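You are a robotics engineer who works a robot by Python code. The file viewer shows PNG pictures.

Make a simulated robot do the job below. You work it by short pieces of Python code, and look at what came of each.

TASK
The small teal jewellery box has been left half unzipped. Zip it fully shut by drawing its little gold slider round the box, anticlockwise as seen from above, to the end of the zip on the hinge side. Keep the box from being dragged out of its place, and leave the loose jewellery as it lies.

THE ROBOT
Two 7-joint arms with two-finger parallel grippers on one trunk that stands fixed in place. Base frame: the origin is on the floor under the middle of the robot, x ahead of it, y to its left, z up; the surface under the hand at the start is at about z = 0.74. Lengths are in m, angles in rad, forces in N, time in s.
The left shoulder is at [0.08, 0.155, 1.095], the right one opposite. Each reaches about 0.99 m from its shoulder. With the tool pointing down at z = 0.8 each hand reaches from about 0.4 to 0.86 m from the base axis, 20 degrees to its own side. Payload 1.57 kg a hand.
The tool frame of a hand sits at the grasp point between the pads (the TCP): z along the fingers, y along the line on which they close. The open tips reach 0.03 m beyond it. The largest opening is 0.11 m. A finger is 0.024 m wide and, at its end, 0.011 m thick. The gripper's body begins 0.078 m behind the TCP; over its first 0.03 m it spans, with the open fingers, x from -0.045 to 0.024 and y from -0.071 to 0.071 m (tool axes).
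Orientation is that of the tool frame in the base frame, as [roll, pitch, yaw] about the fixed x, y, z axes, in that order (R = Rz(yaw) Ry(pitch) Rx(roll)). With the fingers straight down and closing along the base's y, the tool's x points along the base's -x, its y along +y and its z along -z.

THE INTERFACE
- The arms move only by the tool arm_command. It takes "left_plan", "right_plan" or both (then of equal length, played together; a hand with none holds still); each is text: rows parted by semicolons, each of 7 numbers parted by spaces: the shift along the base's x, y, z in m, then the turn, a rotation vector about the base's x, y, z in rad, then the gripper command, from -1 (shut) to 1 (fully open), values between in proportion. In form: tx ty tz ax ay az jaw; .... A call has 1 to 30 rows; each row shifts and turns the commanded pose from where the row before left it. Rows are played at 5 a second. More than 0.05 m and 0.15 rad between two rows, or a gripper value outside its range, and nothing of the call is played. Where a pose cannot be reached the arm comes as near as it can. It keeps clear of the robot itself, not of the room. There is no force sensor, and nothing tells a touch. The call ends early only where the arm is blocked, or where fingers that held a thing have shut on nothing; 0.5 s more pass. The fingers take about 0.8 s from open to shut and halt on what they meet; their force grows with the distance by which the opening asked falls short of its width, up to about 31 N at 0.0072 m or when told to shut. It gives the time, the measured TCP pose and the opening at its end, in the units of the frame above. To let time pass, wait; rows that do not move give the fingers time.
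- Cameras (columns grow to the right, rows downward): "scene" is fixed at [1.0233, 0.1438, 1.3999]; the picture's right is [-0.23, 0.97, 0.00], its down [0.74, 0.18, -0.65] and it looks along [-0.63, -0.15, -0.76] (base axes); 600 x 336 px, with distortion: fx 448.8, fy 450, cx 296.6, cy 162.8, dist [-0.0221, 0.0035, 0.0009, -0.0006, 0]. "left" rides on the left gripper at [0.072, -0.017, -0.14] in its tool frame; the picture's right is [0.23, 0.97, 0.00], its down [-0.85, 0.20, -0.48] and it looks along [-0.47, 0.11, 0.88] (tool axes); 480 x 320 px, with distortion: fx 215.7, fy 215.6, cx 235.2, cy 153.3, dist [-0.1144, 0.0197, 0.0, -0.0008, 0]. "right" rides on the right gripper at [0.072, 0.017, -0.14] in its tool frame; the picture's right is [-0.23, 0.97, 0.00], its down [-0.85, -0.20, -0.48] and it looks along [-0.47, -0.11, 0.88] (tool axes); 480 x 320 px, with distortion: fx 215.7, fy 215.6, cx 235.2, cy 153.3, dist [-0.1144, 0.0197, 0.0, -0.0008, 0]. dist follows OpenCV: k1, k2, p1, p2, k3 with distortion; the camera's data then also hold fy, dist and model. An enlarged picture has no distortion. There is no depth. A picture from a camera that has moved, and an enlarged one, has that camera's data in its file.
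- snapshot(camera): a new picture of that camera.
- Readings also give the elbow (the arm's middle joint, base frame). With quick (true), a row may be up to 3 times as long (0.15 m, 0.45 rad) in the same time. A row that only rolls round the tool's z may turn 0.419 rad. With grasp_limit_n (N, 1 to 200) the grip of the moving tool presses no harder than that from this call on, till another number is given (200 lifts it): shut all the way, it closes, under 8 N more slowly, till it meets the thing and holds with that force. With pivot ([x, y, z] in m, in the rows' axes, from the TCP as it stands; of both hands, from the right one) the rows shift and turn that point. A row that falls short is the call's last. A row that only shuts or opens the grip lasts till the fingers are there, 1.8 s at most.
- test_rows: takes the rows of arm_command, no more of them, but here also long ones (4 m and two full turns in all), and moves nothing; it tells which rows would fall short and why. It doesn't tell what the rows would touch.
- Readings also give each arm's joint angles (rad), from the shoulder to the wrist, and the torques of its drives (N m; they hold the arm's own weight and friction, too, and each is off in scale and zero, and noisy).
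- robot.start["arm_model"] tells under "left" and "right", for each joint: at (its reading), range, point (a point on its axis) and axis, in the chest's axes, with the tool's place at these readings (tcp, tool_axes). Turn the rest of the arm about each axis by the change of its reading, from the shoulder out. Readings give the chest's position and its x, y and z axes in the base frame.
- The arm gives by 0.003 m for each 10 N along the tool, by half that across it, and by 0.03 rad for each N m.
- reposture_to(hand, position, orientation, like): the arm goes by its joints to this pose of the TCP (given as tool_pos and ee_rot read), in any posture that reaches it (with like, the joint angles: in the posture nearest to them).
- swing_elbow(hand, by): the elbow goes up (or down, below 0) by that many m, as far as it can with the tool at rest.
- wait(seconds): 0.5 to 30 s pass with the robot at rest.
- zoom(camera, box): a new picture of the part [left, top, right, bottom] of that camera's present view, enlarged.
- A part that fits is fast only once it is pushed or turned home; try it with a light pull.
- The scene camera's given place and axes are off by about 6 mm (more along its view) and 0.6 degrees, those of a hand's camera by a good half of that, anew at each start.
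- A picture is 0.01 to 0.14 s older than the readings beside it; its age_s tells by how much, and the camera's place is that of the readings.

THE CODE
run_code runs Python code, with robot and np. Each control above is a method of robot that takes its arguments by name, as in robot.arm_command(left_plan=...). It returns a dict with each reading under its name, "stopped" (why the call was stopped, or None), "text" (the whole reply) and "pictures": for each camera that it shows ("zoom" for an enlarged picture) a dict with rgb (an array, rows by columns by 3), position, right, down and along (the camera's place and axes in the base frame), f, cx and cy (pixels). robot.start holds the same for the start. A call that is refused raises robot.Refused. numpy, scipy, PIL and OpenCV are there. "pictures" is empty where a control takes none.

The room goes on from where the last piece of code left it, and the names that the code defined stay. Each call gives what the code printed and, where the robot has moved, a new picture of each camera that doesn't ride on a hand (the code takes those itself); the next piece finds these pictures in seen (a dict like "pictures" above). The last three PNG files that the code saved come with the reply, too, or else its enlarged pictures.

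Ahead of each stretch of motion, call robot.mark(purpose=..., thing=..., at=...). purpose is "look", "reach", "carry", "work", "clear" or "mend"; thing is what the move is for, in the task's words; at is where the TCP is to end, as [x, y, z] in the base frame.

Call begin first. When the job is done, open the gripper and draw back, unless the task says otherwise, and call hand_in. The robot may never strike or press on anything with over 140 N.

Request:
begin()

```text
The code runs in /workdir/runs/start0.
clock: 0.0
left_tool_pos: [0.545, 0.2062, 1.0168]
left_ee_rot: [3.141, -0.001, -3.141]
left_gripper_width: 0.11
left_joint angles: [-0.082, 0.337, -0.164, 1.906, -0.136, 0.894, 0.012]
left_joint torques: [-2.15, -15.99, 0.35, -7.0, -0.06, -0.06, 0.02]
left_elbow: [0.2453, 0.2064, 1.4521]
right_tool_pos: [0.5893, -0.1701, 0.9216]
right_ee_rot: [-3.141, -0.001, 3.141]
right_gripper_width: 0.1102
right_joint angles: [-0.131, 0.585, -0.18, 1.838, -0.093, 0.723, 0.049]
right_joint torques: [-4.04, -17.76, 0.59, -6.46, 0.14, -0.14, 0.04]
right_elbow: [0.3301, -0.1793, 1.4013]
chest position: [0.0843, 0.0012, 1.0945]
chest axes: [[1.0, 0.0, -0.0033], [0.0, 1.0, -0.0001], [0.0033, 0.0001, 1.0]]
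at 0 s; pictures: scene
```

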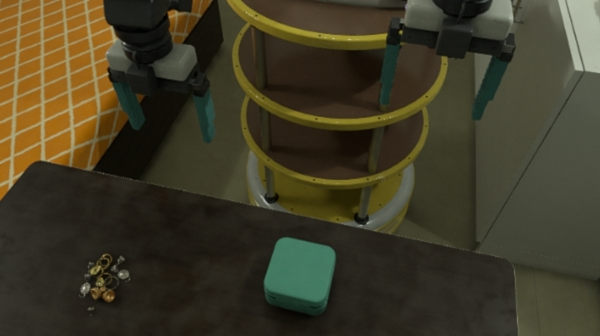

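```python
from PIL import Image
import cv2
def save(p,name,scale=1):
    im=Image.fromarray(p['rgb'])
    if scale!=1: im=im.resize((int(im.width*scale),int(im.height*scale)),Image.LANCZOS)
    im.save(name)
z=robot.zoom(camera='scene',box=[250,225,350,325])
print(z['text'])
zp=z['pictures']['zoom']; print({k:v for k,v in zp.items() if k!='rgb'}, zp['rgb'].shape)
save(zp,'z.png')
l=robot.snapshot(camera='left'); r=robot.snapshot(camera='right')
print(l['text'])
save(l['pictures']['left'],'l.png',2); save(r['pictures']['right'],'r.png',2)
print({k:v for k,v in l['pictures']['left'].items() if k!='rgb'})
print(robot.start['arm_model'])
```

```text
3.32 times; it has an f, cx and cy of its own
{'position': array([1.0233, 0.1438, 1.3999]), 'right': array([-0.2342,  0.9722,  0.    ]), 'down': array([ 0.741 ,  0.1785, -0.6474]), 'along': array([-0.6294, -0.1516, -0.7622]), 'f': 1488.4, 'cx': 288.3, 'cy': -205.7, 'age_s': 0.067} (332, 600, 3)
taken
{'position': array([0.4741, 0.1901, 1.1572]), 'right': array([-2.269e-01,  9.739e-01, -4.000e-04]), 'down': array([0.8546, 0.1993, 0.4796]), 'along': array([ 0.4672,  0.1085, -0.8775]), 'f': 215.7, 'cx': 235.2, 'cy': 153.3, 'fy': 215.6, 'dist': array([-0.1144,  0.0197,  0.    , -0.0008,  0.    ]), 'model': 'radial', 'age_s': 0.04}
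{'left': {'at': [-0.0829, 0.33702, -0.16389, 1.90642, -0.13544, 0.89291, 0.01274], 'range': [[-2.25147, 2.25147], [-1.46608, 2.05949], [-2.56563, 2.56563], [0.03491, 2.56563], [-2.86234, 2.86234], [-2.00713, 2.00713], [-3.00197, 3.00197]], 'point': [[-0.0032, 0.131, -0.1477], [-0.0037, 0.1549, 0.0004], [0.0347, 0.1694, 0.1107], [0.1606, 0.2045, 0.3551], [0.2716, 0.2083, 0.3157], [0.4566, 0.206, 0.1685], [0.457, 0.206, 0.0985]], 'axis': [[-0.0033, 0.1592, 0.9872], [0.0833, 0.9839, -0.1584], [-0.3264, -0.1232, -0.9372], [-0.0715, 0.9918, -0.1055], [-0.7824, 0.0098, 0.6226], [0.0127, 0.9999, 0.0002], [-0.0058, -0.0001, 1.0]], 'slides': [False, False, False, False, False, False, False], 'tcp': [0.458, 0.206, -0.0745], 'tool_axes': [[-1.0, 0.0, -0.0058], [0.0, 1.0, 0.0001], [0.0058, 0.0001, -1.0]]}, 'right': {'at': [-0.13038, 0.58503, -0.18012, 1.83748, -0.09198, 0.72292, 0.04869], 'range': [[-2.25147, 2.25147], [-1.46608, 2.05949], [-2.56563, 2.56563], [0.03491, 2.56563], [-2.86234, 2.86234], [-2.00713, 2.00713], [-3.00197, 3.00197]], 'point': [[-0.0032, -0.1312, -0.1477], [-0.0037, -0.1551, 0.0004], [0.0604, -0.1624, 0.0988], [0.2423, -0.1788, 0.3074], [0.3451, -0.1773, 0.2499], [0.5024, -0.1697, 0.0734], [0.5028, -0.1697, 0.0034]], 'axis': [[0.0033, 0.1594, -0.9872], [-0.1305, 0.9788, 0.1576], [0.5448, -0.062, 0.8363], [0.02, 0.9979, 0.061], [0.6651, 0.0323, -0.746], [-0.0487, 0.9988, -0.0002], [0.0057, 0.0001, -1.0]], 'slides': [False, False, False, False, False, False, False], 'tcp': [0.5038, -0.1697, -0.1696], 'tool_axes': [[-1.0, -0.0001, -0.0057], [-0.0001, 1.0, 0.0001], [0.0057, 0.0001, -1.0]]}}
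at 0 s; pictures: z.png, l.png, r.png
```

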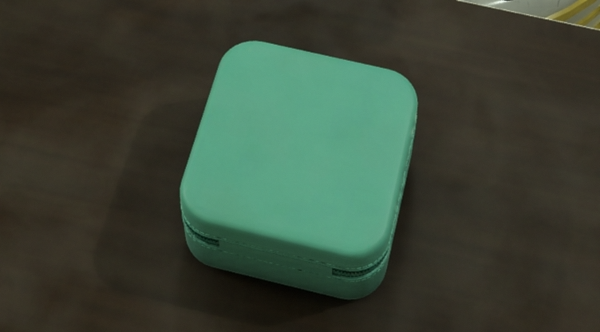

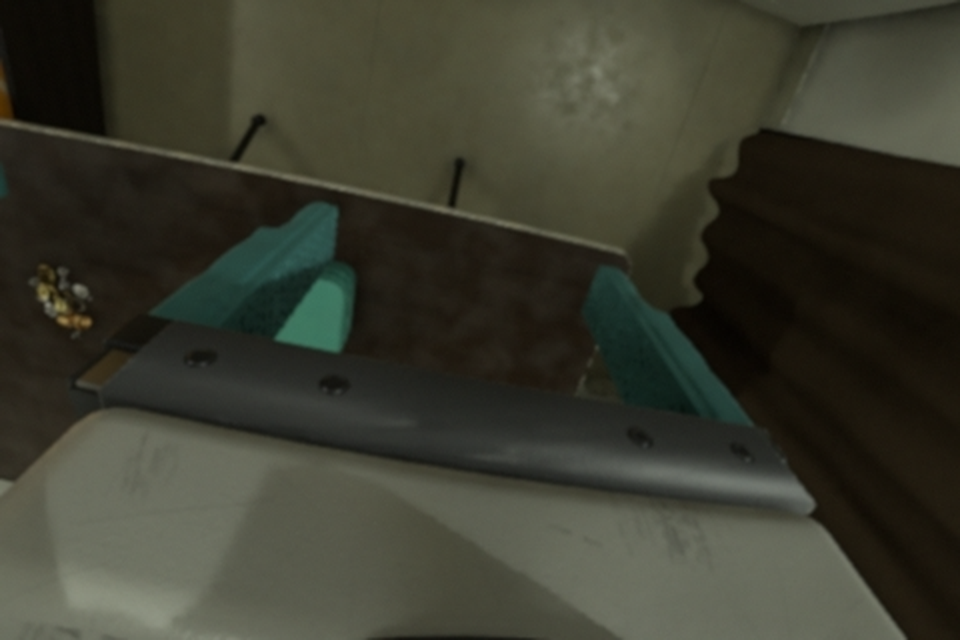

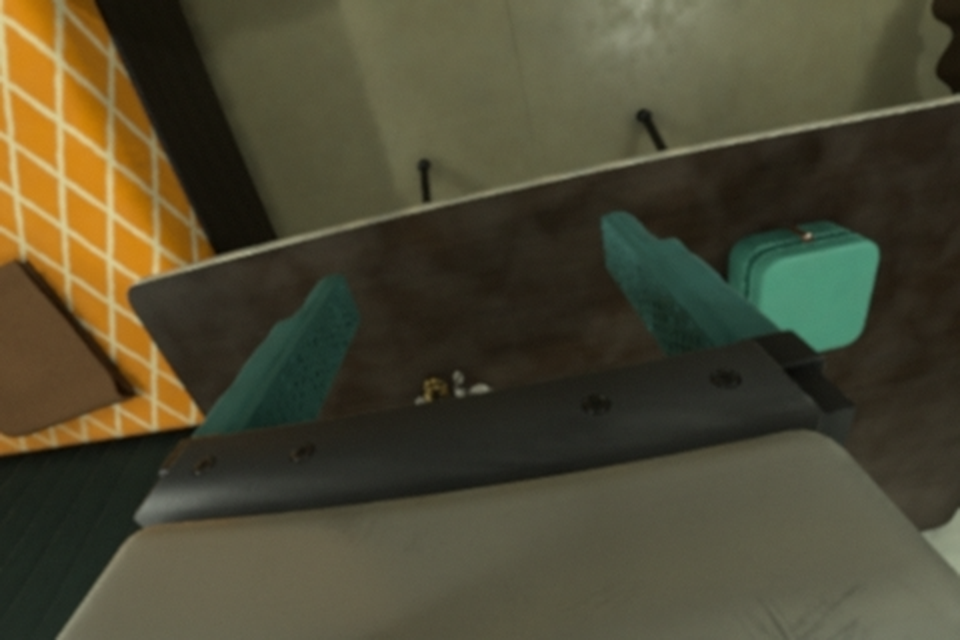

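```python
z1=robot.zoom(camera='right',box=[360,95,445,180])['pictures']['zoom']
print({k:v for k,v in z1.items() if k!='rgb'}, z1['rgb'].shape)
save(z1,'z1.png',2)
z2=robot.zoom(camera='scene',box=[258,262,342,318])['pictures']['zoom']
print({k:v for k,v in z2.items() if k!='rgb'}, z2['rgb'].shape)
save(z2,'z2.png',2)
z3=robot.zoom(camera='right',box=[380,100,430,135])['pictures']['zoom']
print({k:v for k,v in z3.items() if k!='rgb'}, z3['rgb'].shape)
save(z3,'z3.png',2)
```

```text
{'position': array([ 0.518 , -0.154 ,  1.0608]), 'right': array([ 0.2265,  0.974 , -0.    ]), 'down': array([ 0.8556, -0.199 ,  0.4778]), 'along': array([ 0.4654, -0.1083, -0.8784]), 'f': 717.4, 'cx': -372.7, 'cy': 219.7, 'age_s': 0.044} (320, 480, 3)
{'position': array([1.0233, 0.1438, 1.3999]), 'right': array([-0.2342,  0.9722,  0.    ]), 'down': array([ 0.741 ,  0.1785, -0.6474]), 'along': array([-0.6294, -0.1516, -0.7622]), 'f': 2657.1, 'cx': 279.6, 'cy': -586.1, 'age_s': 0.067} (332, 600, 3)
{'position': array([ 0.518 , -0.154 ,  1.0608]), 'right': array([ 0.2265,  0.974 , -0.    ]), 'down': array([ 0.8556, -0.199 ,  0.4778]), 'along': array([ 0.4654, -0.1083, -0.8784]), 'f': 1613.2, 'cx': -1146.3, 'cy': 454.5, 'age_s': 0.044} (320, 480, 3)
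at 0 s; pictures: z1.png, z2.png, z3.png
```

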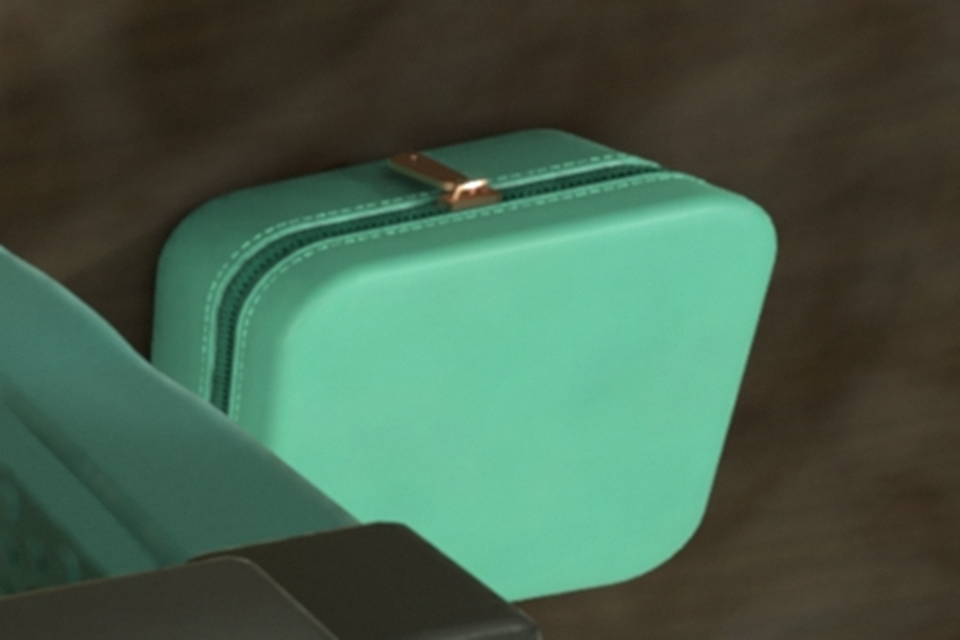

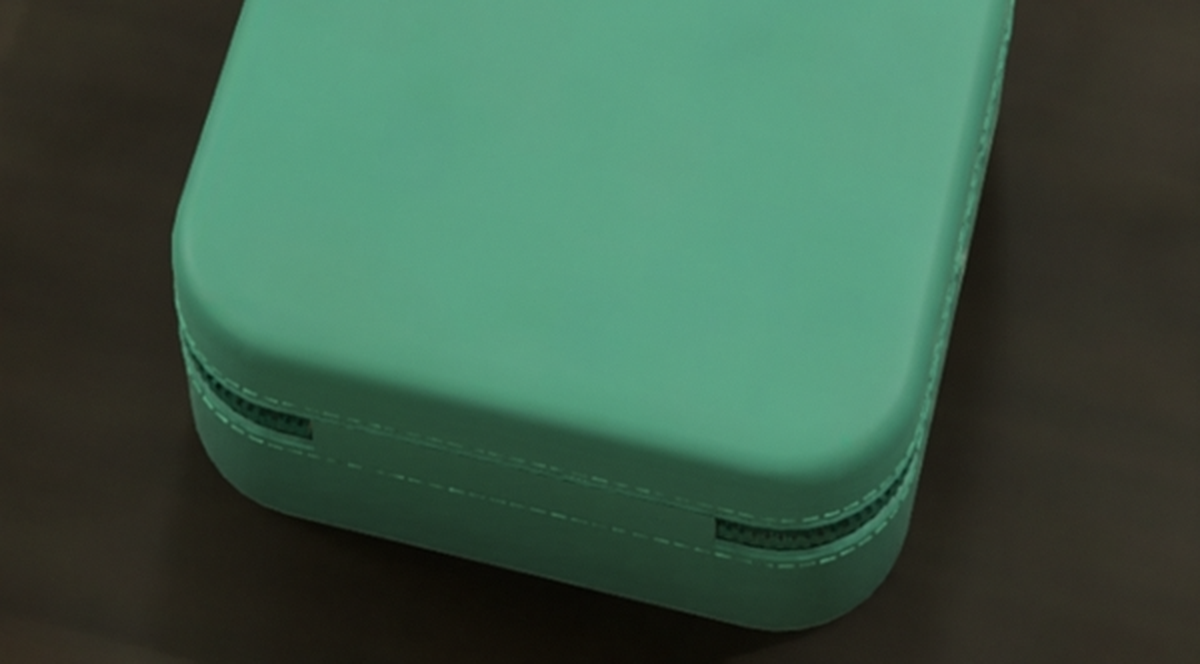

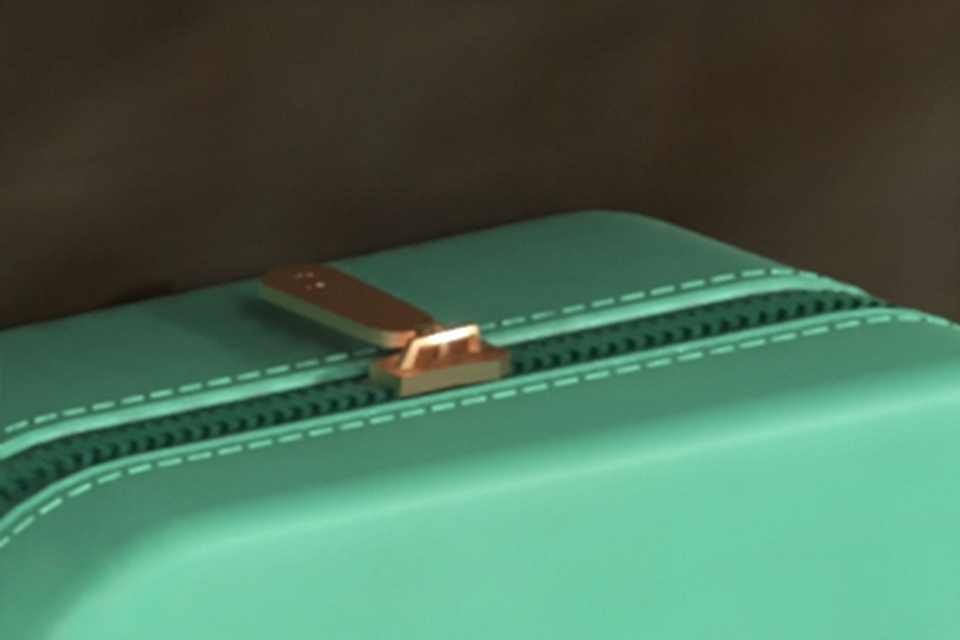

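```python
def ray(p,u,v):
    if 'dist' in p and p.get('dist') is not None:
        K=np.array([[p['f'],0,p['cx']],[0,p.get('fy',p['f']),p['cy']],[0,0,1]])
        x,y=cv2.undistortPoints(np.array([[[u,v]]],float),K,np.array(p['dist']))[0,0]
    else:
        x=(u-p['cx'])/p['f']; y=(v-p['cy'])/p['f']
    d=np.array(p['along'])+x*np.array(p['right'])+y*np.array(p['down'])
    return np.array(p['position']),d/np.linalg.norm(d)
def atz(p,u,v,z):
    o,d=ray(p,u,v); return o+d*(z-o[2])/d[2]
def proj(p,X):
    X=np.atleast_2d(X)-np.array(p['position'])
    x=X@p['right']/(X@p['along']); y=X@p['down']/(X@p['along'])
    if 'dist' in p and p.get('dist') is not None:
        k1,k2,p1,p2,k3=p['dist']; r2=x*x+y*y; k=1+k1*r2+k2*r2*r2+k3*r2**3
        x,y=x*k+2*p1*x*y+p2*(r2+2*x*x), y*k+p1*(r2+2*y*y)+2*p2*x*y
    return np.c_[p['cx']+p['f']*x,p['cy']+p.get('fy',p['f'])*y]
def tri(obs):
    A=np.zeros((3,3));b=np.zeros(3);R=[]
    for p,u,v in obs:
        o,d=ray(p,u,v);M=np.eye(3)-np.outer(d,d);A+=M;b+=M@o;R.append((o,M))
    X=np.linalg.solve(A,b);return X,[np.linalg.norm(M@(X-o)) for o,M in R]
np.set_printoptions(precision=4,suppress=True,linewidth=150)
zs=robot.zoom(camera='scene',box=[255,232,345,320])['pictures']['zoom']
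zl=robot.zoom(camera='left',box=[125,120,195,185])['pictures']['zoom']
save(zs,'zs.png',2); save(zl,'zl.png',2)
for (u,v) in [(290,514),(740,626)]: print('far bottom',atz(z2,u/2,v/2,0.74))
for (u,v) in [(220,197),(520,130)]: print('near bottom',atz(z1,u/2,v/2,0.74))
for (u,v) in [(312,430),(717,530)]: print('zip ends',[atz(z2,u/2,v/2,zz) for zz in (0.765,0.77,0.775)])
print('slider',[atz(z1,470/2,200/2,zz) for zz in (0.765,0.77,0.775)])
sc=robot.start['pictures']['scene']
for uv in [(40,161),(514,262),(517,330),(0,200),(105,280),(90,311),(128,275),(105,255)]: print(uv,atz(sc,*uv,0.74))
```

```text
far bottom [0.7625 0.0455 0.74  ]
far bottom [0.7633 0.1047 0.74  ]
near bottom [0.6763 0.0402 0.74  ]
near bottom [0.6751 0.1054 0.74  ]
zip ends [array([0.7613, 0.049 , 0.765 ]), array([0.7634, 0.0497, 0.77  ]), array([0.7654, 0.0505, 0.775 ])]
zip ends [array([0.762 , 0.1009, 0.765 ]), array([0.7641, 0.1012, 0.77  ]), array([0.7661, 0.1015, 0.775 ])]
slider [array([0.6768, 0.0775, 0.765 ]), array([0.6742, 0.0736, 0.77  ]), array([0.6715, 0.0697, 0.775 ])]
(40, 161) [ 0.5906 -0.4745  0.74  ]
(514, 262) [0.6011 0.4076 0.74  ]
(517, 330) [0.7157 0.4044 0.74  ]
(0, 200) [ 0.6901 -0.4906  0.74  ]
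(105, 280) [ 0.7857 -0.2258  0.74  ]
(90, 311) [ 0.8369 -0.2228  0.74  ]
(128, 275) [ 0.7692 -0.1942  0.74  ]
(105, 255) [ 0.7456 -0.248   0.74  ]
at 0 s; pictures: zs.png, zl.png
```

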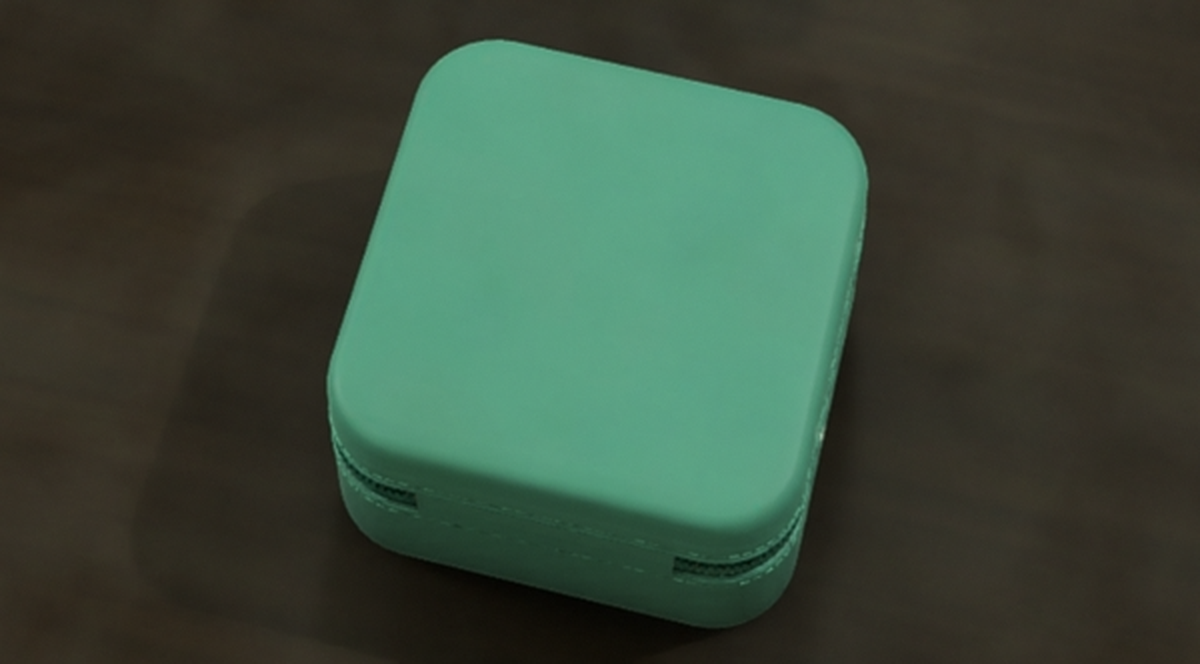

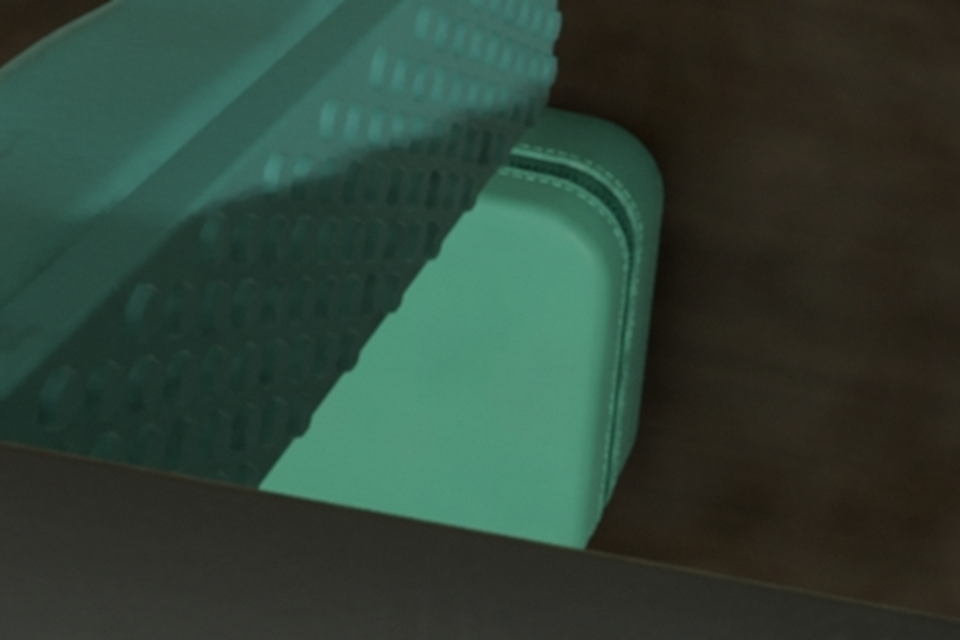

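```python
from scipy.optimize import least_squares
from scipy.spatial import ConvexHull
from scipy.spatial.transform import Rotation as Rot
def outline(a,b,r,n=12):
    P=[]
    for k,(sx,sy) in enumerate([(1,1),(-1,1),(-1,-1),(1,-1)]):
        for t in np.linspace(0,np.pi/2,n)+k*np.pi/2:
            P.append([sx*(a-r)+r*np.cos(t),sy*(b-r)+r*np.sin(t)])
    return np.array(P)
def ring(cx,cy,yaw,a,b,r,z,inset=0,n=12):
    P=outline(a-inset,b-inset,r-inset,n);c,s=np.cos(yaw),np.sin(yaw)
    return np.c_[cx+c*P[:,0]-s*P[:,1],cy+s*P[:,0]+c*P[:,1],np.full(len(P),z)]
def boxpts(cx,cy,yaw,a,b,r,z0,h,re):
    L=[]
    for t in np.linspace(0,np.pi/2,5):
        L.append(ring(cx,cy,yaw,a,b,r,z0+h-re+re*np.sin(t),re*(1-np.cos(t))))
        L.append(ring(cx,cy,yaw,a,b,r,z0+re-re*np.sin(t),re*(1-np.cos(t))))
    return np.vstack(L)
def edge(p,thr,keep):
    im=p['rgb'].astype(float); g=cv2.GaussianBlur(im[...,1]-im[...,0],(0,0),0.7)
    mx=cv2.dilate(g,np.ones((7,7)))
    m=((g>thr)&(g>0.5*mx-1)).astype(np.uint8)
    m=cv2.morphologyEx(m,cv2.MORPH_CLOSE,np.ones((9,9)))
    c=max(cv2.findContours(m,cv2.RETR_EXTERNAL,cv2.CHAIN_APPROX_NONE)[0],key=len)[:,0].astype(float)
    return np.array([q for q in c if keep(*(q*2))])[::3]
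E=[(zs,edge(zs,6,lambda u,v:True)),
   (z1,edge(z1,6,lambda u,v:(u>150 and v<350 and v>100) or (u>530 and v<600))),
   (zl,edge(zl,6,lambda u,v:u>565 and v>100 and v<535))]
def sd(p,X,Q):
    uv=proj(p,X);H=ConvexHull(uv);return (Q@H.equations[:,:2].T+H.equations[:,2]).max(1)+0.5
def res(x):
    X=boxpts(*x[:9]);R=[]
    for i,(p,Q) in enumerate(E):
        off=x[9+2*i:11+2*i]
        R.append(sd(p,X,Q+off*p['f'])*0.3)
        R.append(off/(0.012 if i==0 else 0.008))
    R.append([(x[6]-0.74)/0.005,(x[8]-0.004)/0.002])
    return np.concatenate(R)
x0=np.r_[0.72,0.075,0,0.046,0.046,0.018,0.74,0.048,0.004,np.zeros(6)]
s=least_squares(res,x0,x_scale=0.01,loss='soft_l1');print(s.x,s.cost)
B0=s.x.copy()
ims=[]
for i,(p,Q) in enumerate(E):
    im=cv2.resize(p['rgb'],None,fx=2,fy=2)
    uv=proj(p,boxpts(*s.x[:9]))-s.x[9+2*i:11+2*i]*p['f']
    H=ConvexHull(uv);cv2.polylines(im,[(uv[H.vertices]*2+.5).astype(np.int32)],True,(255,0,0),1)
    for zz in (0.03,):
        uv=proj(p,ring(*s.x[:6],s.x[6]+zz))-s.x[9+2*i:11+2*i]*p['f'];cv2.polylines(im,[(uv*2+.5).astype(np.int32)],True,(255,255,0),1)
    Image.fromarray(im).save(f'o{i}.png')
```

```text
[ 0.7186  0.0715 -0.0049  0.0469  0.0472  0.0163  0.7432  0.051   0.0047 -0.0066 -0.0015  0.0024 -0.0031  0.0071 -0.0001] 171.9301614320089
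at 0 s; pictures: o0.png, o1.png, o2.png
```

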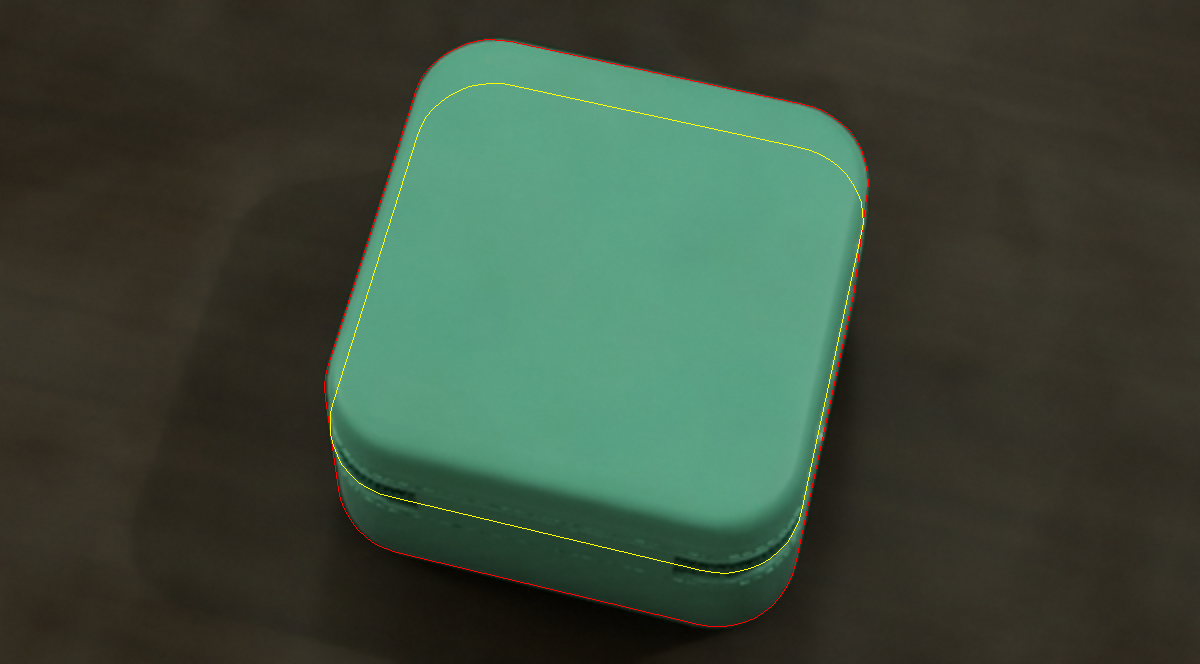

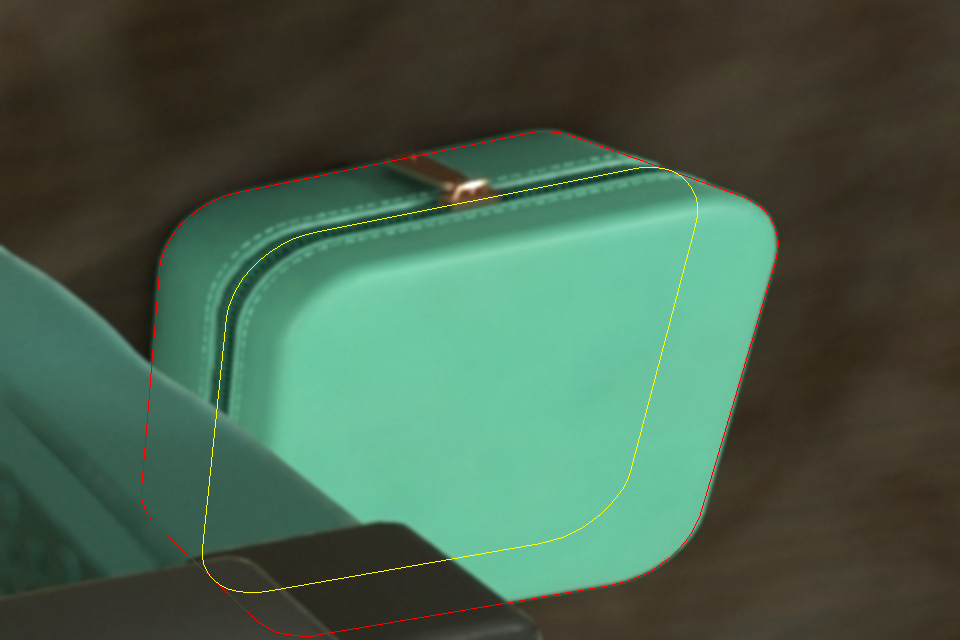

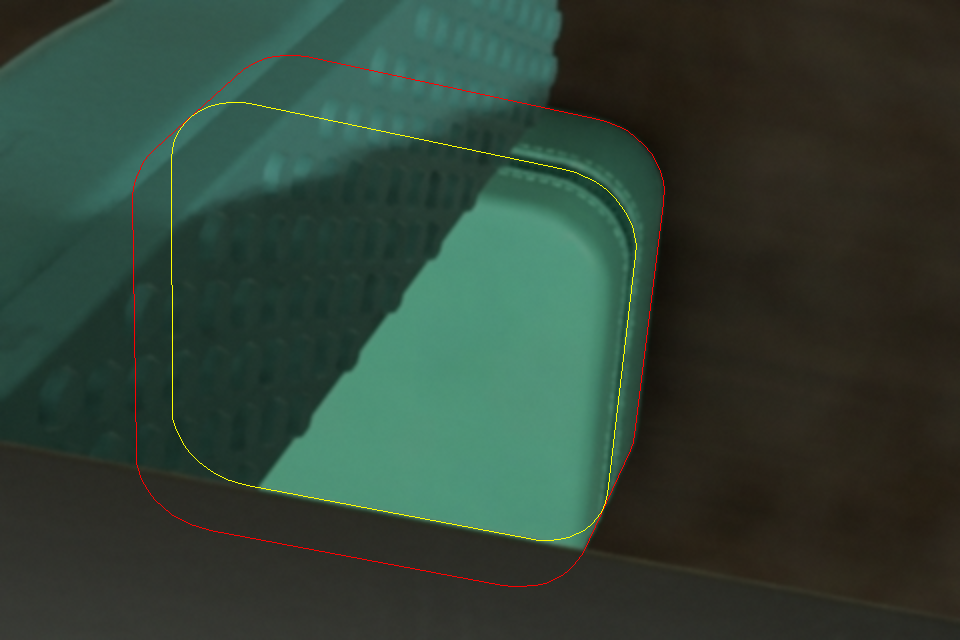

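```python
def atplane(p,u,v,n,d0):
    o,d=ray(p,u,v);n=np.array(n,float);return o+d*(d0-o@n)/(d@n)
off=B0[11:13]*z3['f']
f3=lambda u,v,n,d: atplane(z3,u/2+off[0],v/2+off[1],n,d)
xw=B0[0]-B0[3]
for nm,uv in dict(baseL=(402,394),baseR=(508,374)).items(): print(nm,f3(*uv,[1,0,0],xw))
yL=f3(402,394,[1,0,0],xw)[1];yR=f3(508,374,[1,0,0],xw)[1];ym=(yL+yR)/2
print('topL',f3(402,376,[0,1,0],yL),'topR',f3(508,356,[0,1,0],yR),'lowL',f3(371,362,[0,1,0],yL))
print('bridge',f3(445,333,[0,1,0],ym),'tab root',f3(418,328,[0,1,0],ym),'tab end',f3(282,267,[0,1,0],ym))
a=robot.zoom(camera='scene',box=[95,55,235,150])['pictures']['zoom'];save(a,'a.png',2)
fr1=robot.zoom(camera='right',box=[280,95,370,185])['pictures']['zoom'];save(fr1,'b.png',2)
fr2=robot.zoom(camera='right',box=[110,125,200,215])['pictures']['zoom'];save(fr2,'c.png',2)
```

```text
baseL [0.6718 0.0665 0.7758]
baseR [0.6718 0.0755 0.7761]
topL [0.6701 0.0665 0.7755] topR [0.6701 0.0755 0.7758] lowL [0.6701 0.0665 0.7715]
bridge [0.6675 0.071  0.7738] tab root [0.6681 0.071  0.7706] tab end [0.6678 0.071  0.7525]
at 0 s; pictures: a.png, b.png, c.png
```

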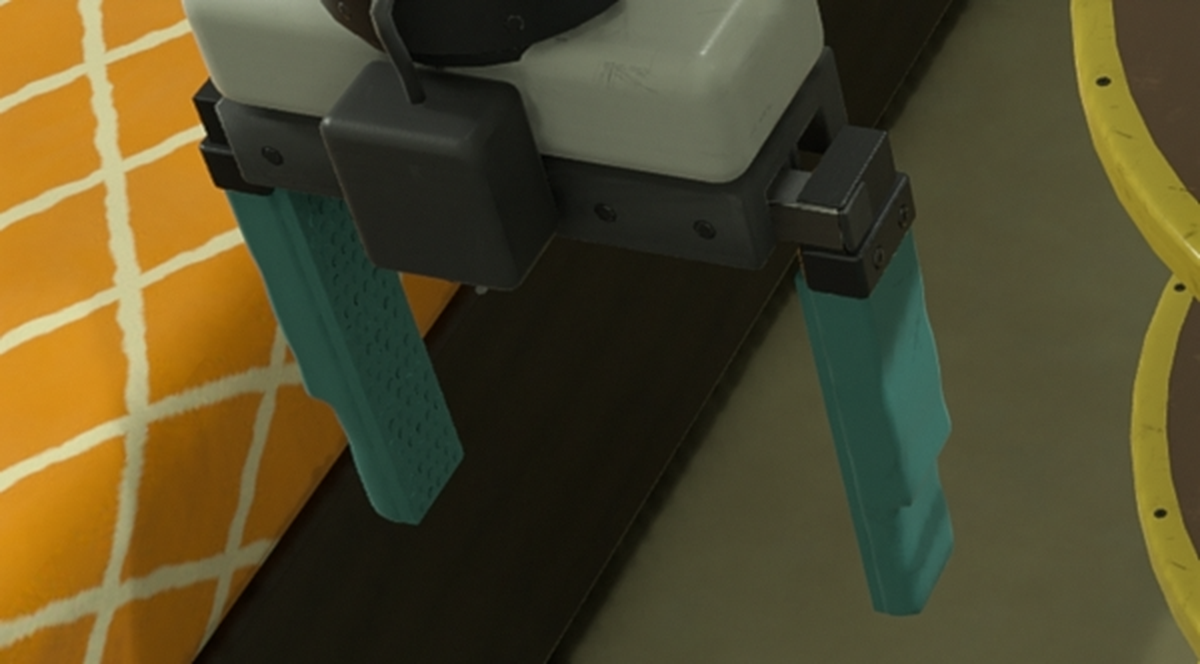

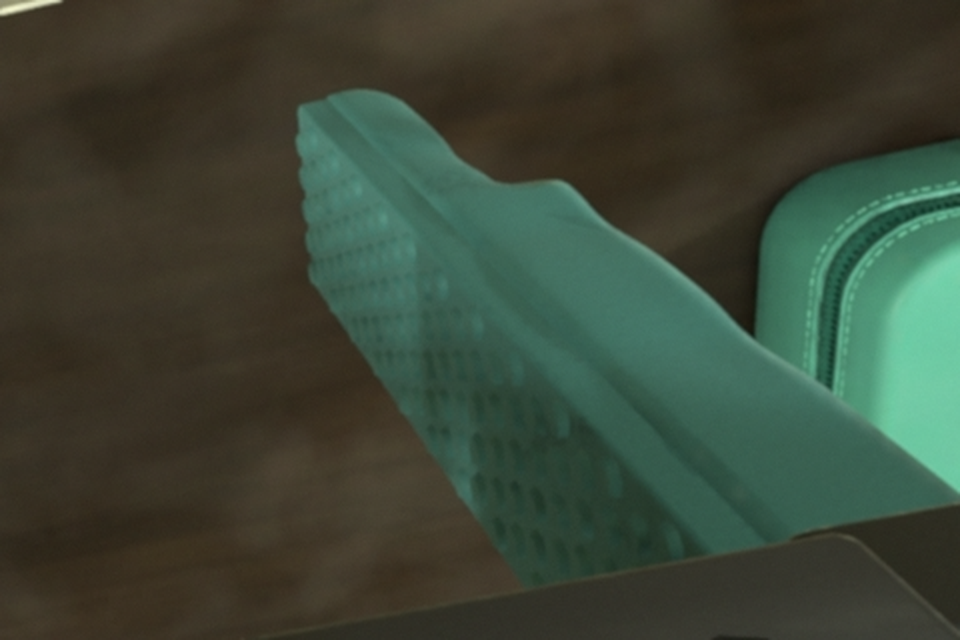

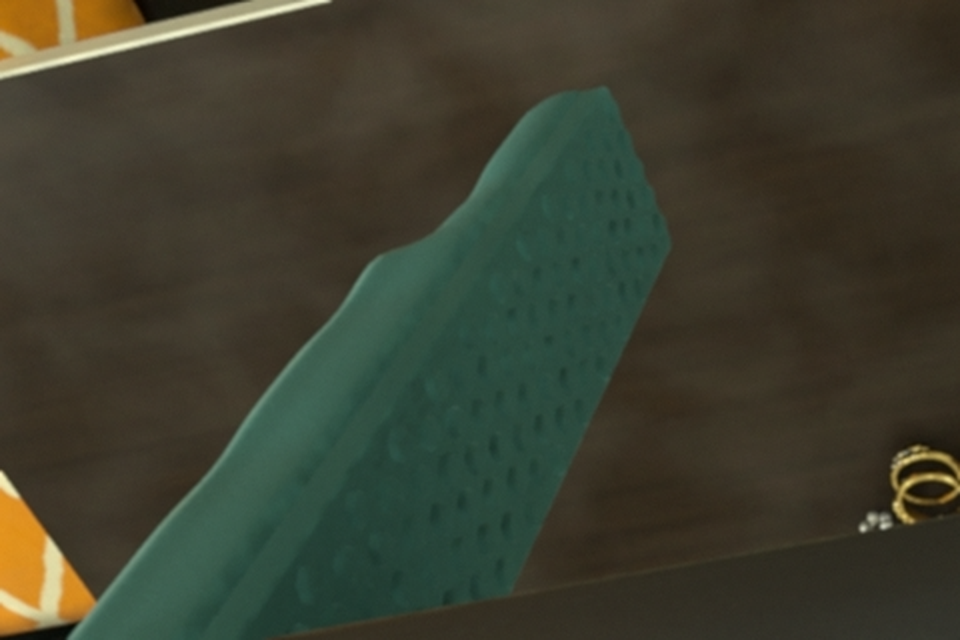

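```python
def Rm(e): return Rot.from_euler('xyz',e).as_matrix()
S=robot.start
def totool(p,st,h='right'):
    R=Rm(st[h+'_ee_rot']);t=np.array(st[h+'_tool_pos'])
    q=dict(p);q['position']=R.T@(p['position']-t)
    for k in('right','down','along'):q[k]=R.T@p[k]
    return q
t1=totool(fr1,S);t2=totool(fr2,S)
print(t1['position'],t1['right'],t1['down'],t1['along'])
for t,uv in [(t1,(300,105)),(t1,(311,278)),(t2,(606,87)),(t2,(671,243))]:
    print(atz(t,uv[0]/2,uv[1]/2,0.03))
print([k for k in S.keys()])
print(atplane(a,417/2,523/2,[0,1,0],-0.1701-0.055),atplane(a,463/2,456/2,[0,1,0],-0.1701-0.055))
print(atz(a,417/2,523/2,0.8916),atz(a,463/2,456/2,0.8916),atz(a,875/2,610/2,0.8916))
import inspect
print([m for m in dir(robot) if not m.startswith('_')])
```

```text
[ 0.0714  0.016  -0.1391] [-0.2259  0.9741 -0.0008] [-0.8552 -0.1988 -0.4785] [-0.4663 -0.1075  0.878 ]
[0.0104 0.0571 0.03  ]
[-0.0124  0.0567  0.03  ]
[ 0.01   -0.0551  0.03  ]
[-0.0134 -0.055   0.03  ]
['stopped', 'text', 'clock', 'left_tool_pos', 'left_ee_rot', 'left_gripper_width', 'left_joint angles', 'left_joint torques', 'left_elbow', 'right_tool_pos', 'right_ee_rot', 'right_gripper_width', 'right_joint angles', 'right_joint torques', 'right_elbow', 'chest position', 'chest axes', 'pictures', 'arm_model']
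[ 0.5865 -0.2251  0.8808] [ 0.5629 -0.2251  0.8801]
[ 0.5956 -0.2174  0.8916] [ 0.5731 -0.2169  0.8916] [ 0.5966 -0.1061  0.8916]
['Refused', 'start']
at 0 s; pictures: none, as the robot has not moved
```

```python
def Rz(a): return Rot.from_rotvec([0,0,a]).as_matrix()
def Rx(a): return Rot.from_rotvec([a,0,0]).as_matrix()
def Ry(a): return Rot.from_rotvec([0,a,0]).as_matrix()
Rdown=np.diag([-1.,1,-1])
cmd={h:(np.array(S[h+'_tool_pos'],float),Rm(S[h+'_ee_rot'])) for h in('left','right')}
def jaw(w): return 2*w/0.11-1
def rows(start,poses):
    p,R=start;out=[]
    for (q,Q,j) in poses:
        rv=Rot.from_matrix(Q@R.T).as_rotvec()
        out.append(' '.join('%.5f'%v for v in [*(q-p),*rv,j]));p,R=q,Q
    return '; '.join(out)
tilt=np.radians(58)
RL=Rx(-tilt)@Rz(np.pi/2)@Rdown
print(RL)
def leftpose(contact): return np.array(contact)-RL@np.array([-0.0115,0,0.03])
pLh=leftpose([0.719,0.089,0.794+0.02]);pLp=leftpose([0.719,0.089,0.790]);print(pLh)
def zippose(s,B,d,z):
    # s: arc length along the wall from middle of the near side, anticlockwise; d: TCP offset outward
    cx,cy,yaw,a,b,r=B[:6];f1=b-r;q=np.pi/2*r;f2=2*(a-r)
    if s<=f1: th=0;c=np.array([-(a-r),-s])
    elif s<=f1+q: th=(s-f1)/r;c=np.array([-(a-r),-f1])
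    elif s<=f1+q+f2: th=np.pi/2;c=np.array([-(a-r)+s-f1-q,-f1])
    elif s<=f1+2*q+f2: th=np.pi/2+(s-f1-q-f2)/r;c=np.array([a-r,-f1])
    else: th=np.pi;c=np.array([a-r,-f1+s-f1-2*q-f2])
    n=np.array([-np.cos(th),-np.sin(th)]);P=Rz(yaw)[:2,:2]@(c+(r+d)*n)
    return np.array([cx+P[0],cy+P[1],z]),Rz(th+yaw)@Rdown
B=B0[:6].copy();B[5]=0.019
f1=B[4]-B[5];q=np.pi/2*B[5];f2=2*(B[3]-B[5])
ss=[0,f1,f1+q/3,f1+2*q/3,f1+q,f1+q+f2,f1+q+f2+q/3,f1+q+f2+2*q/3,f1+2*q+f2,f1+2*q+f2+0.005]
PR=[(np.array([0.648,0.071,0.85]),Rdown,jaw(0.026))]+[(*zippose(s_,B,0.012,0.79),-0.8) for s_ in ss]
PL=[(pLh,RL,jaw(0.04))]+[(pLp,RL,jaw(0.04))]*len(ss)
t=robot.test_rows(left_plan=rows(cmd['left'],PL),right_plan=rows(cmd['right'],PR));print(t['text'])
```

```text
[[-0.     -1.      0.    ]
 [-0.5299  0.     -0.848 ]
 [ 0.848  -0.     -0.5299]]
[0.719  0.1083 0.8397]
every row is in reach
at 0 s; pictures: scene
```

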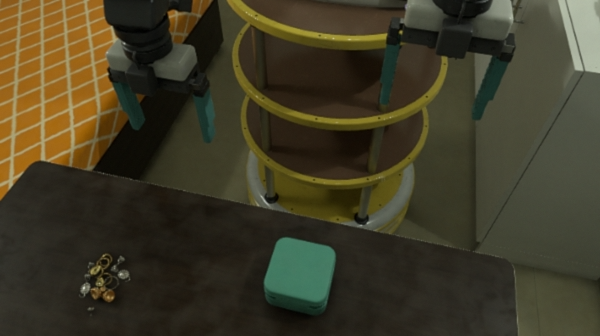

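```python
def ease(n,ramp=0.25):
    t=(np.arange(n)+0.5)/n;v=np.minimum(1,np.minimum(t,1-t)/ramp);v=np.sin(v*np.pi/2);return np.cumsum(v)/v.sum()
jw={'left':1.0,'right':1.0}
def line(h,q,Q,j,n,jramp=True):
    p,R=cmd[h];rv=Rot.from_matrix(Q@R.T).as_rotvec();q=np.array(q,float)
    return [(p+u*(q-p),Rot.from_rotvec(u*rv).as_matrix()@R,j) for u in ease(n)]
LOG=[]
def go(L=None,Rr=None,**kw):
    a={}
    if L: a['left_plan']=rows(cmd['left'],L)
    if Rr: a['right_plan']=rows(cmd['right'],Rr)
    o=robot.arm_command(**a,**kw)
    if L: cmd['left']=L[-1][:2];jw['left']=L[-1][2]
    if Rr: cmd['right']=Rr[-1][:2];jw['right']=Rr[-1][2]
    LOG.append(o);print('stopped',o['stopped'],'t',o['clock'])
    for h in('left','right'):
        print(h,np.array(o[h+'_tool_pos']),'err',np.array(o[h+'_tool_pos'])-cmd[h][0],'rot',Rot.from_matrix(Rm(o[h+'_ee_rot'])@cmd[h][1].T).as_rotvec(),'w',o[h+'_gripper_width'])
        print('   q',o[h+'_joint angles'],'tau',o[h+'_joint torques'])
    return o
robot.mark(purpose='reach',thing='jewellery box lid (left hand) and its gold slider (right hand)',at=[0.652,0.071,0.835])
o=go(line('left',leftpose([0.719,0.089,0.794+0.015]),RL,jaw(0.04),17),line('right',[0.652,0.071,0.835],Rdown,jaw(0.026),17))
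A1=o
r1=robot.snapshot(camera='right')['pictures']['right'];l1=robot.snapshot(camera='left')['pictures']['left']
save(r1,'r.png',2);save(l1,'l.png',2)
```

```text
stopped None t 4.6
left [0.7176 0.1087 0.8341] err [-0.0014  0.0004 -0.0006] rot [-0.0007 -0.0024 -0.0003] w 0.0401
   q [0.272, 1.19, -0.002, 1.138, 0.869, 1.258, 0.819] tau [-3.49, -28.13, 2.88, -5.72, 0.83, 0.66, -0.08]
right [0.6507 0.0703 0.8356] err [-0.0013 -0.0007  0.0006] rot [-0.0016  0.003  -0.0006] w 0.0266
   q [-0.461, 0.99, -0.145, 1.428, -0.04, 0.789, 0.407] tau [-3.7, -22.79, 0.1, -7.43, 0.14, -0.11, -0.04]
at 5 s; pictures: scene, r.png, l.png
```

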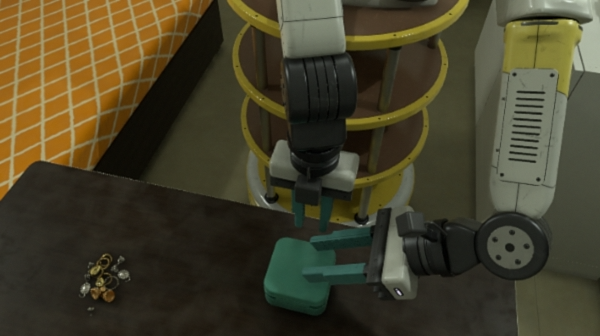

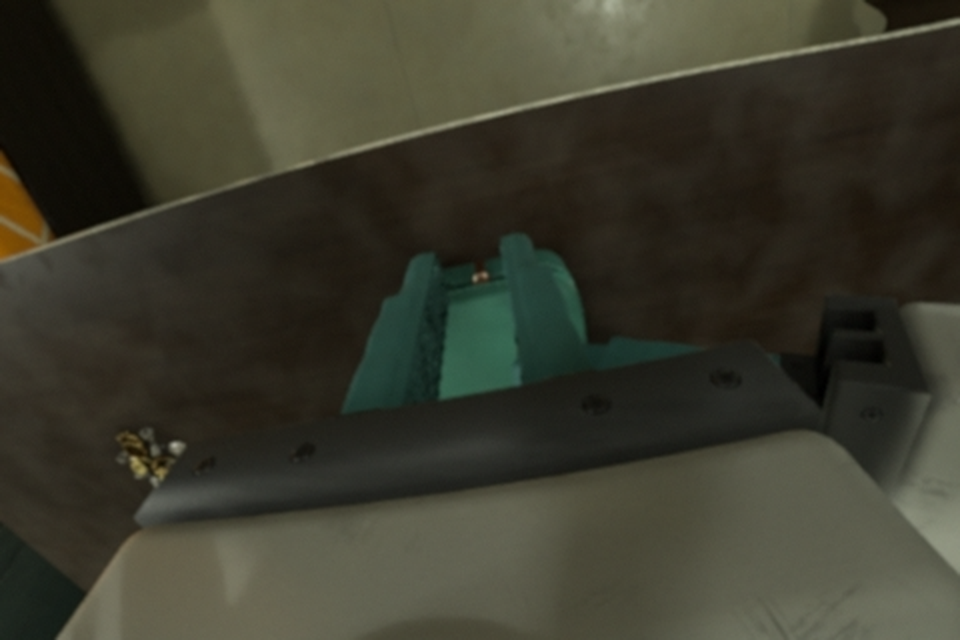

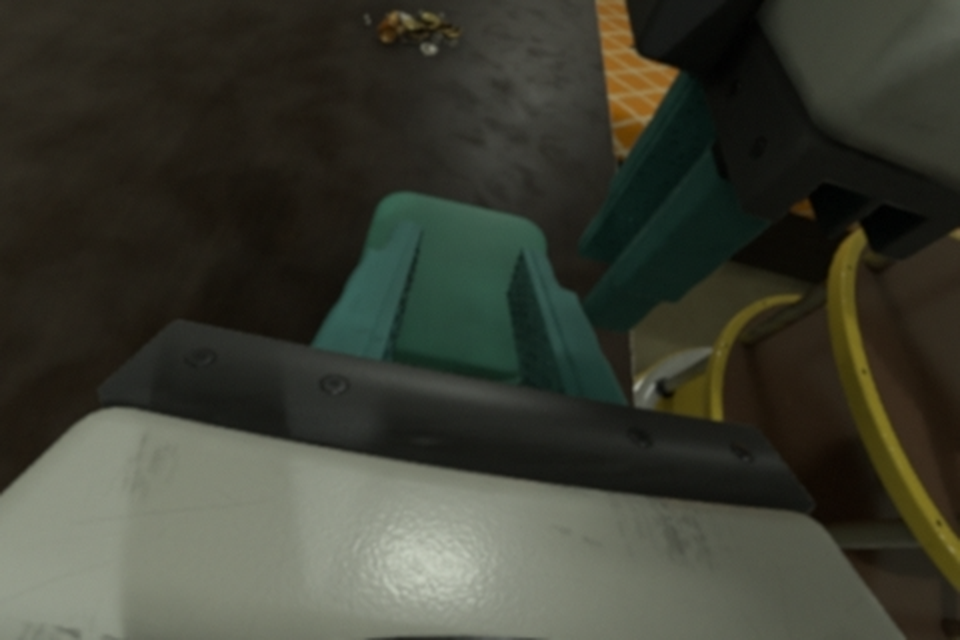

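```python
def Z(cam,box,name=None,sc=2):
    p=robot.zoom(camera=cam,box=box)['pictures']['zoom']
    if name: save(p,name,sc)
    return p
ra=Z('right',[195,108,305,182],'ra.png')
rb=Z('right',[212,115,272,155],'rb.png')
la=Z('left',[170,85,325,195],'la.png')
```

```text
at 5 s; pictures: ra.png, rb.png, la.png
```

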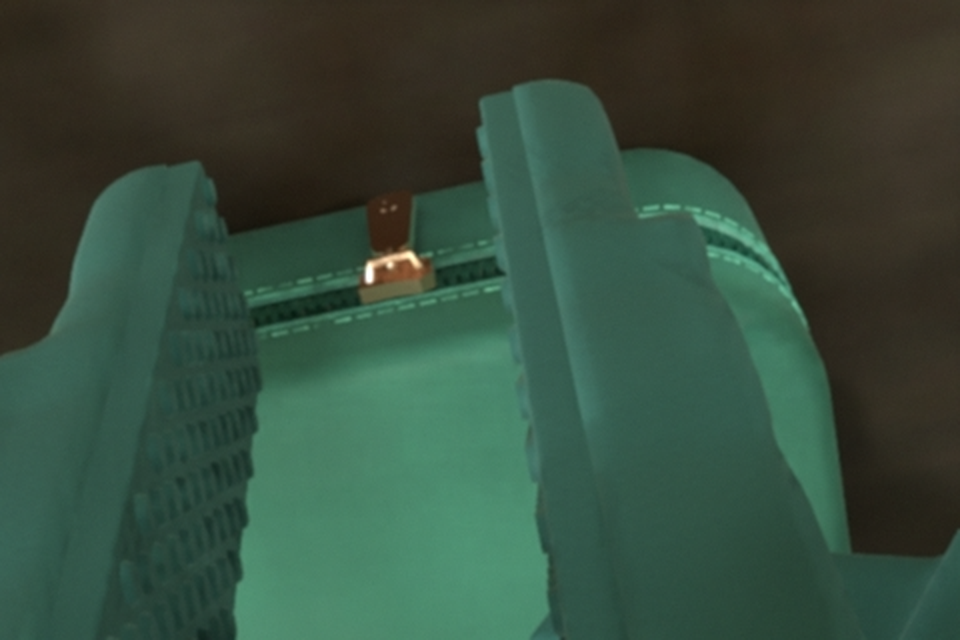

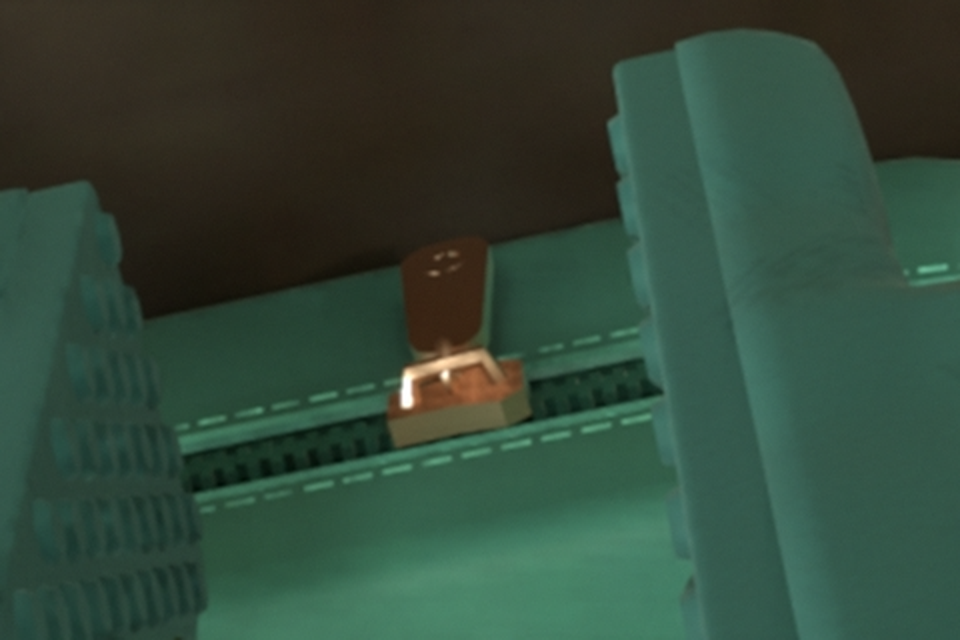

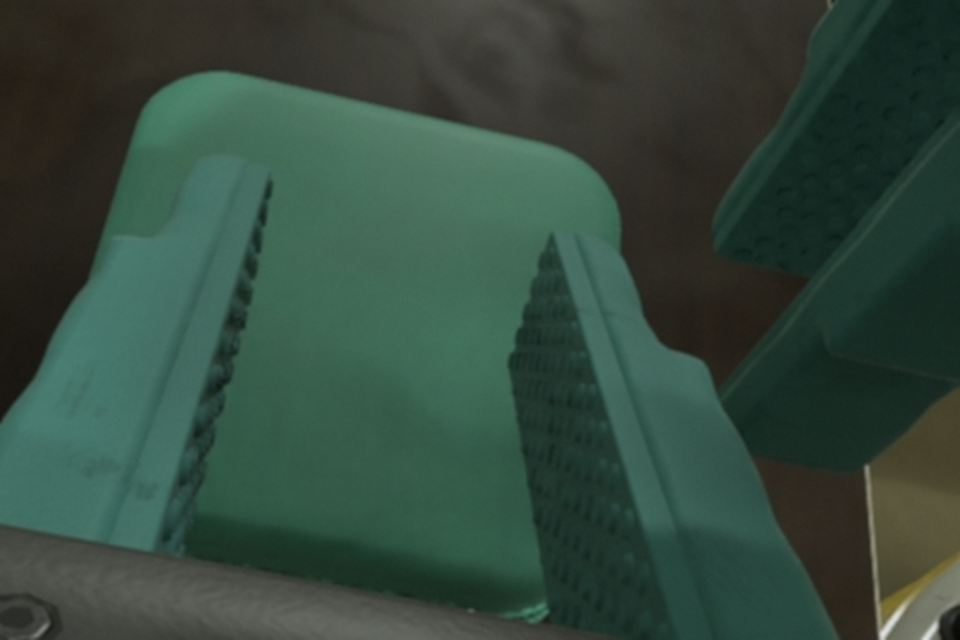

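```python
sa=Z('scene',[255,205,375,320],'sa.png')
sb=Z('scene',[280,212,360,288],'sb.png')
print(totool(rb,A1)['position'],totool(la,A1,'left')['position'],totool(zl,S,'left')['position'])
for nm,u1,u2 in [('baseL',(402,394),(396,448)),('topL',(402,376),(391,420)),('baseR',(508,374),(531,416)),('topR',(508,356),(526,389)),('bridgeR',(476,327),(485,353))]:
    print(nm,tri([(z3,u1[0]/2,u1[1]/2),(rb,u2[0]/2,u2[1]/2)]))
t=totool(rb,A1)
print(atz(t,615/2,63/2,0.03),atz(t,90/2,180/2,0.03))
t=totool(la,A1,'left')
print(atz(t,271/2,168/2,0.03),atz(t,553/2,232/2,0.03),atz(t,510/2,366/2,0.03))
```

```text
[ 0.0727  0.0153 -0.141 ] [ 0.0717 -0.0167 -0.1415] [ 0.071  -0.016  -0.1403]
baseL (array([0.672 , 0.0653, 0.7767]), [np.float64(0.0001342946135708849), np.float64(0.00013429461357125576)])
topL (array([0.6703, 0.0653, 0.7762]), [np.float64(0.00022971574202621407), np.float64(0.00022971574202611454)])
baseR (array([0.6718, 0.0742, 0.7769]), [np.float64(0.0003110785707756915), np.float64(0.0003110785707756468)])
topR (array([0.6702, 0.0743, 0.7765]), [np.float64(0.00037244401852465527), np.float64(0.00037244401852457276)])
bridgeR (array([0.6676, 0.0722, 0.775 ]), [np.float64(0.0001824884308830414), np.float64(0.0001824884308829987)])
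[0.0114 0.0141 0.03  ] [ 0.0113 -0.0143  0.03  ]
[ 0.0135 -0.0232  0.03  ] [0.0133 0.0196 0.03  ] [-0.0098  0.0194  0.03  ]
at 5 s; pictures: sa.png, sb.png
```

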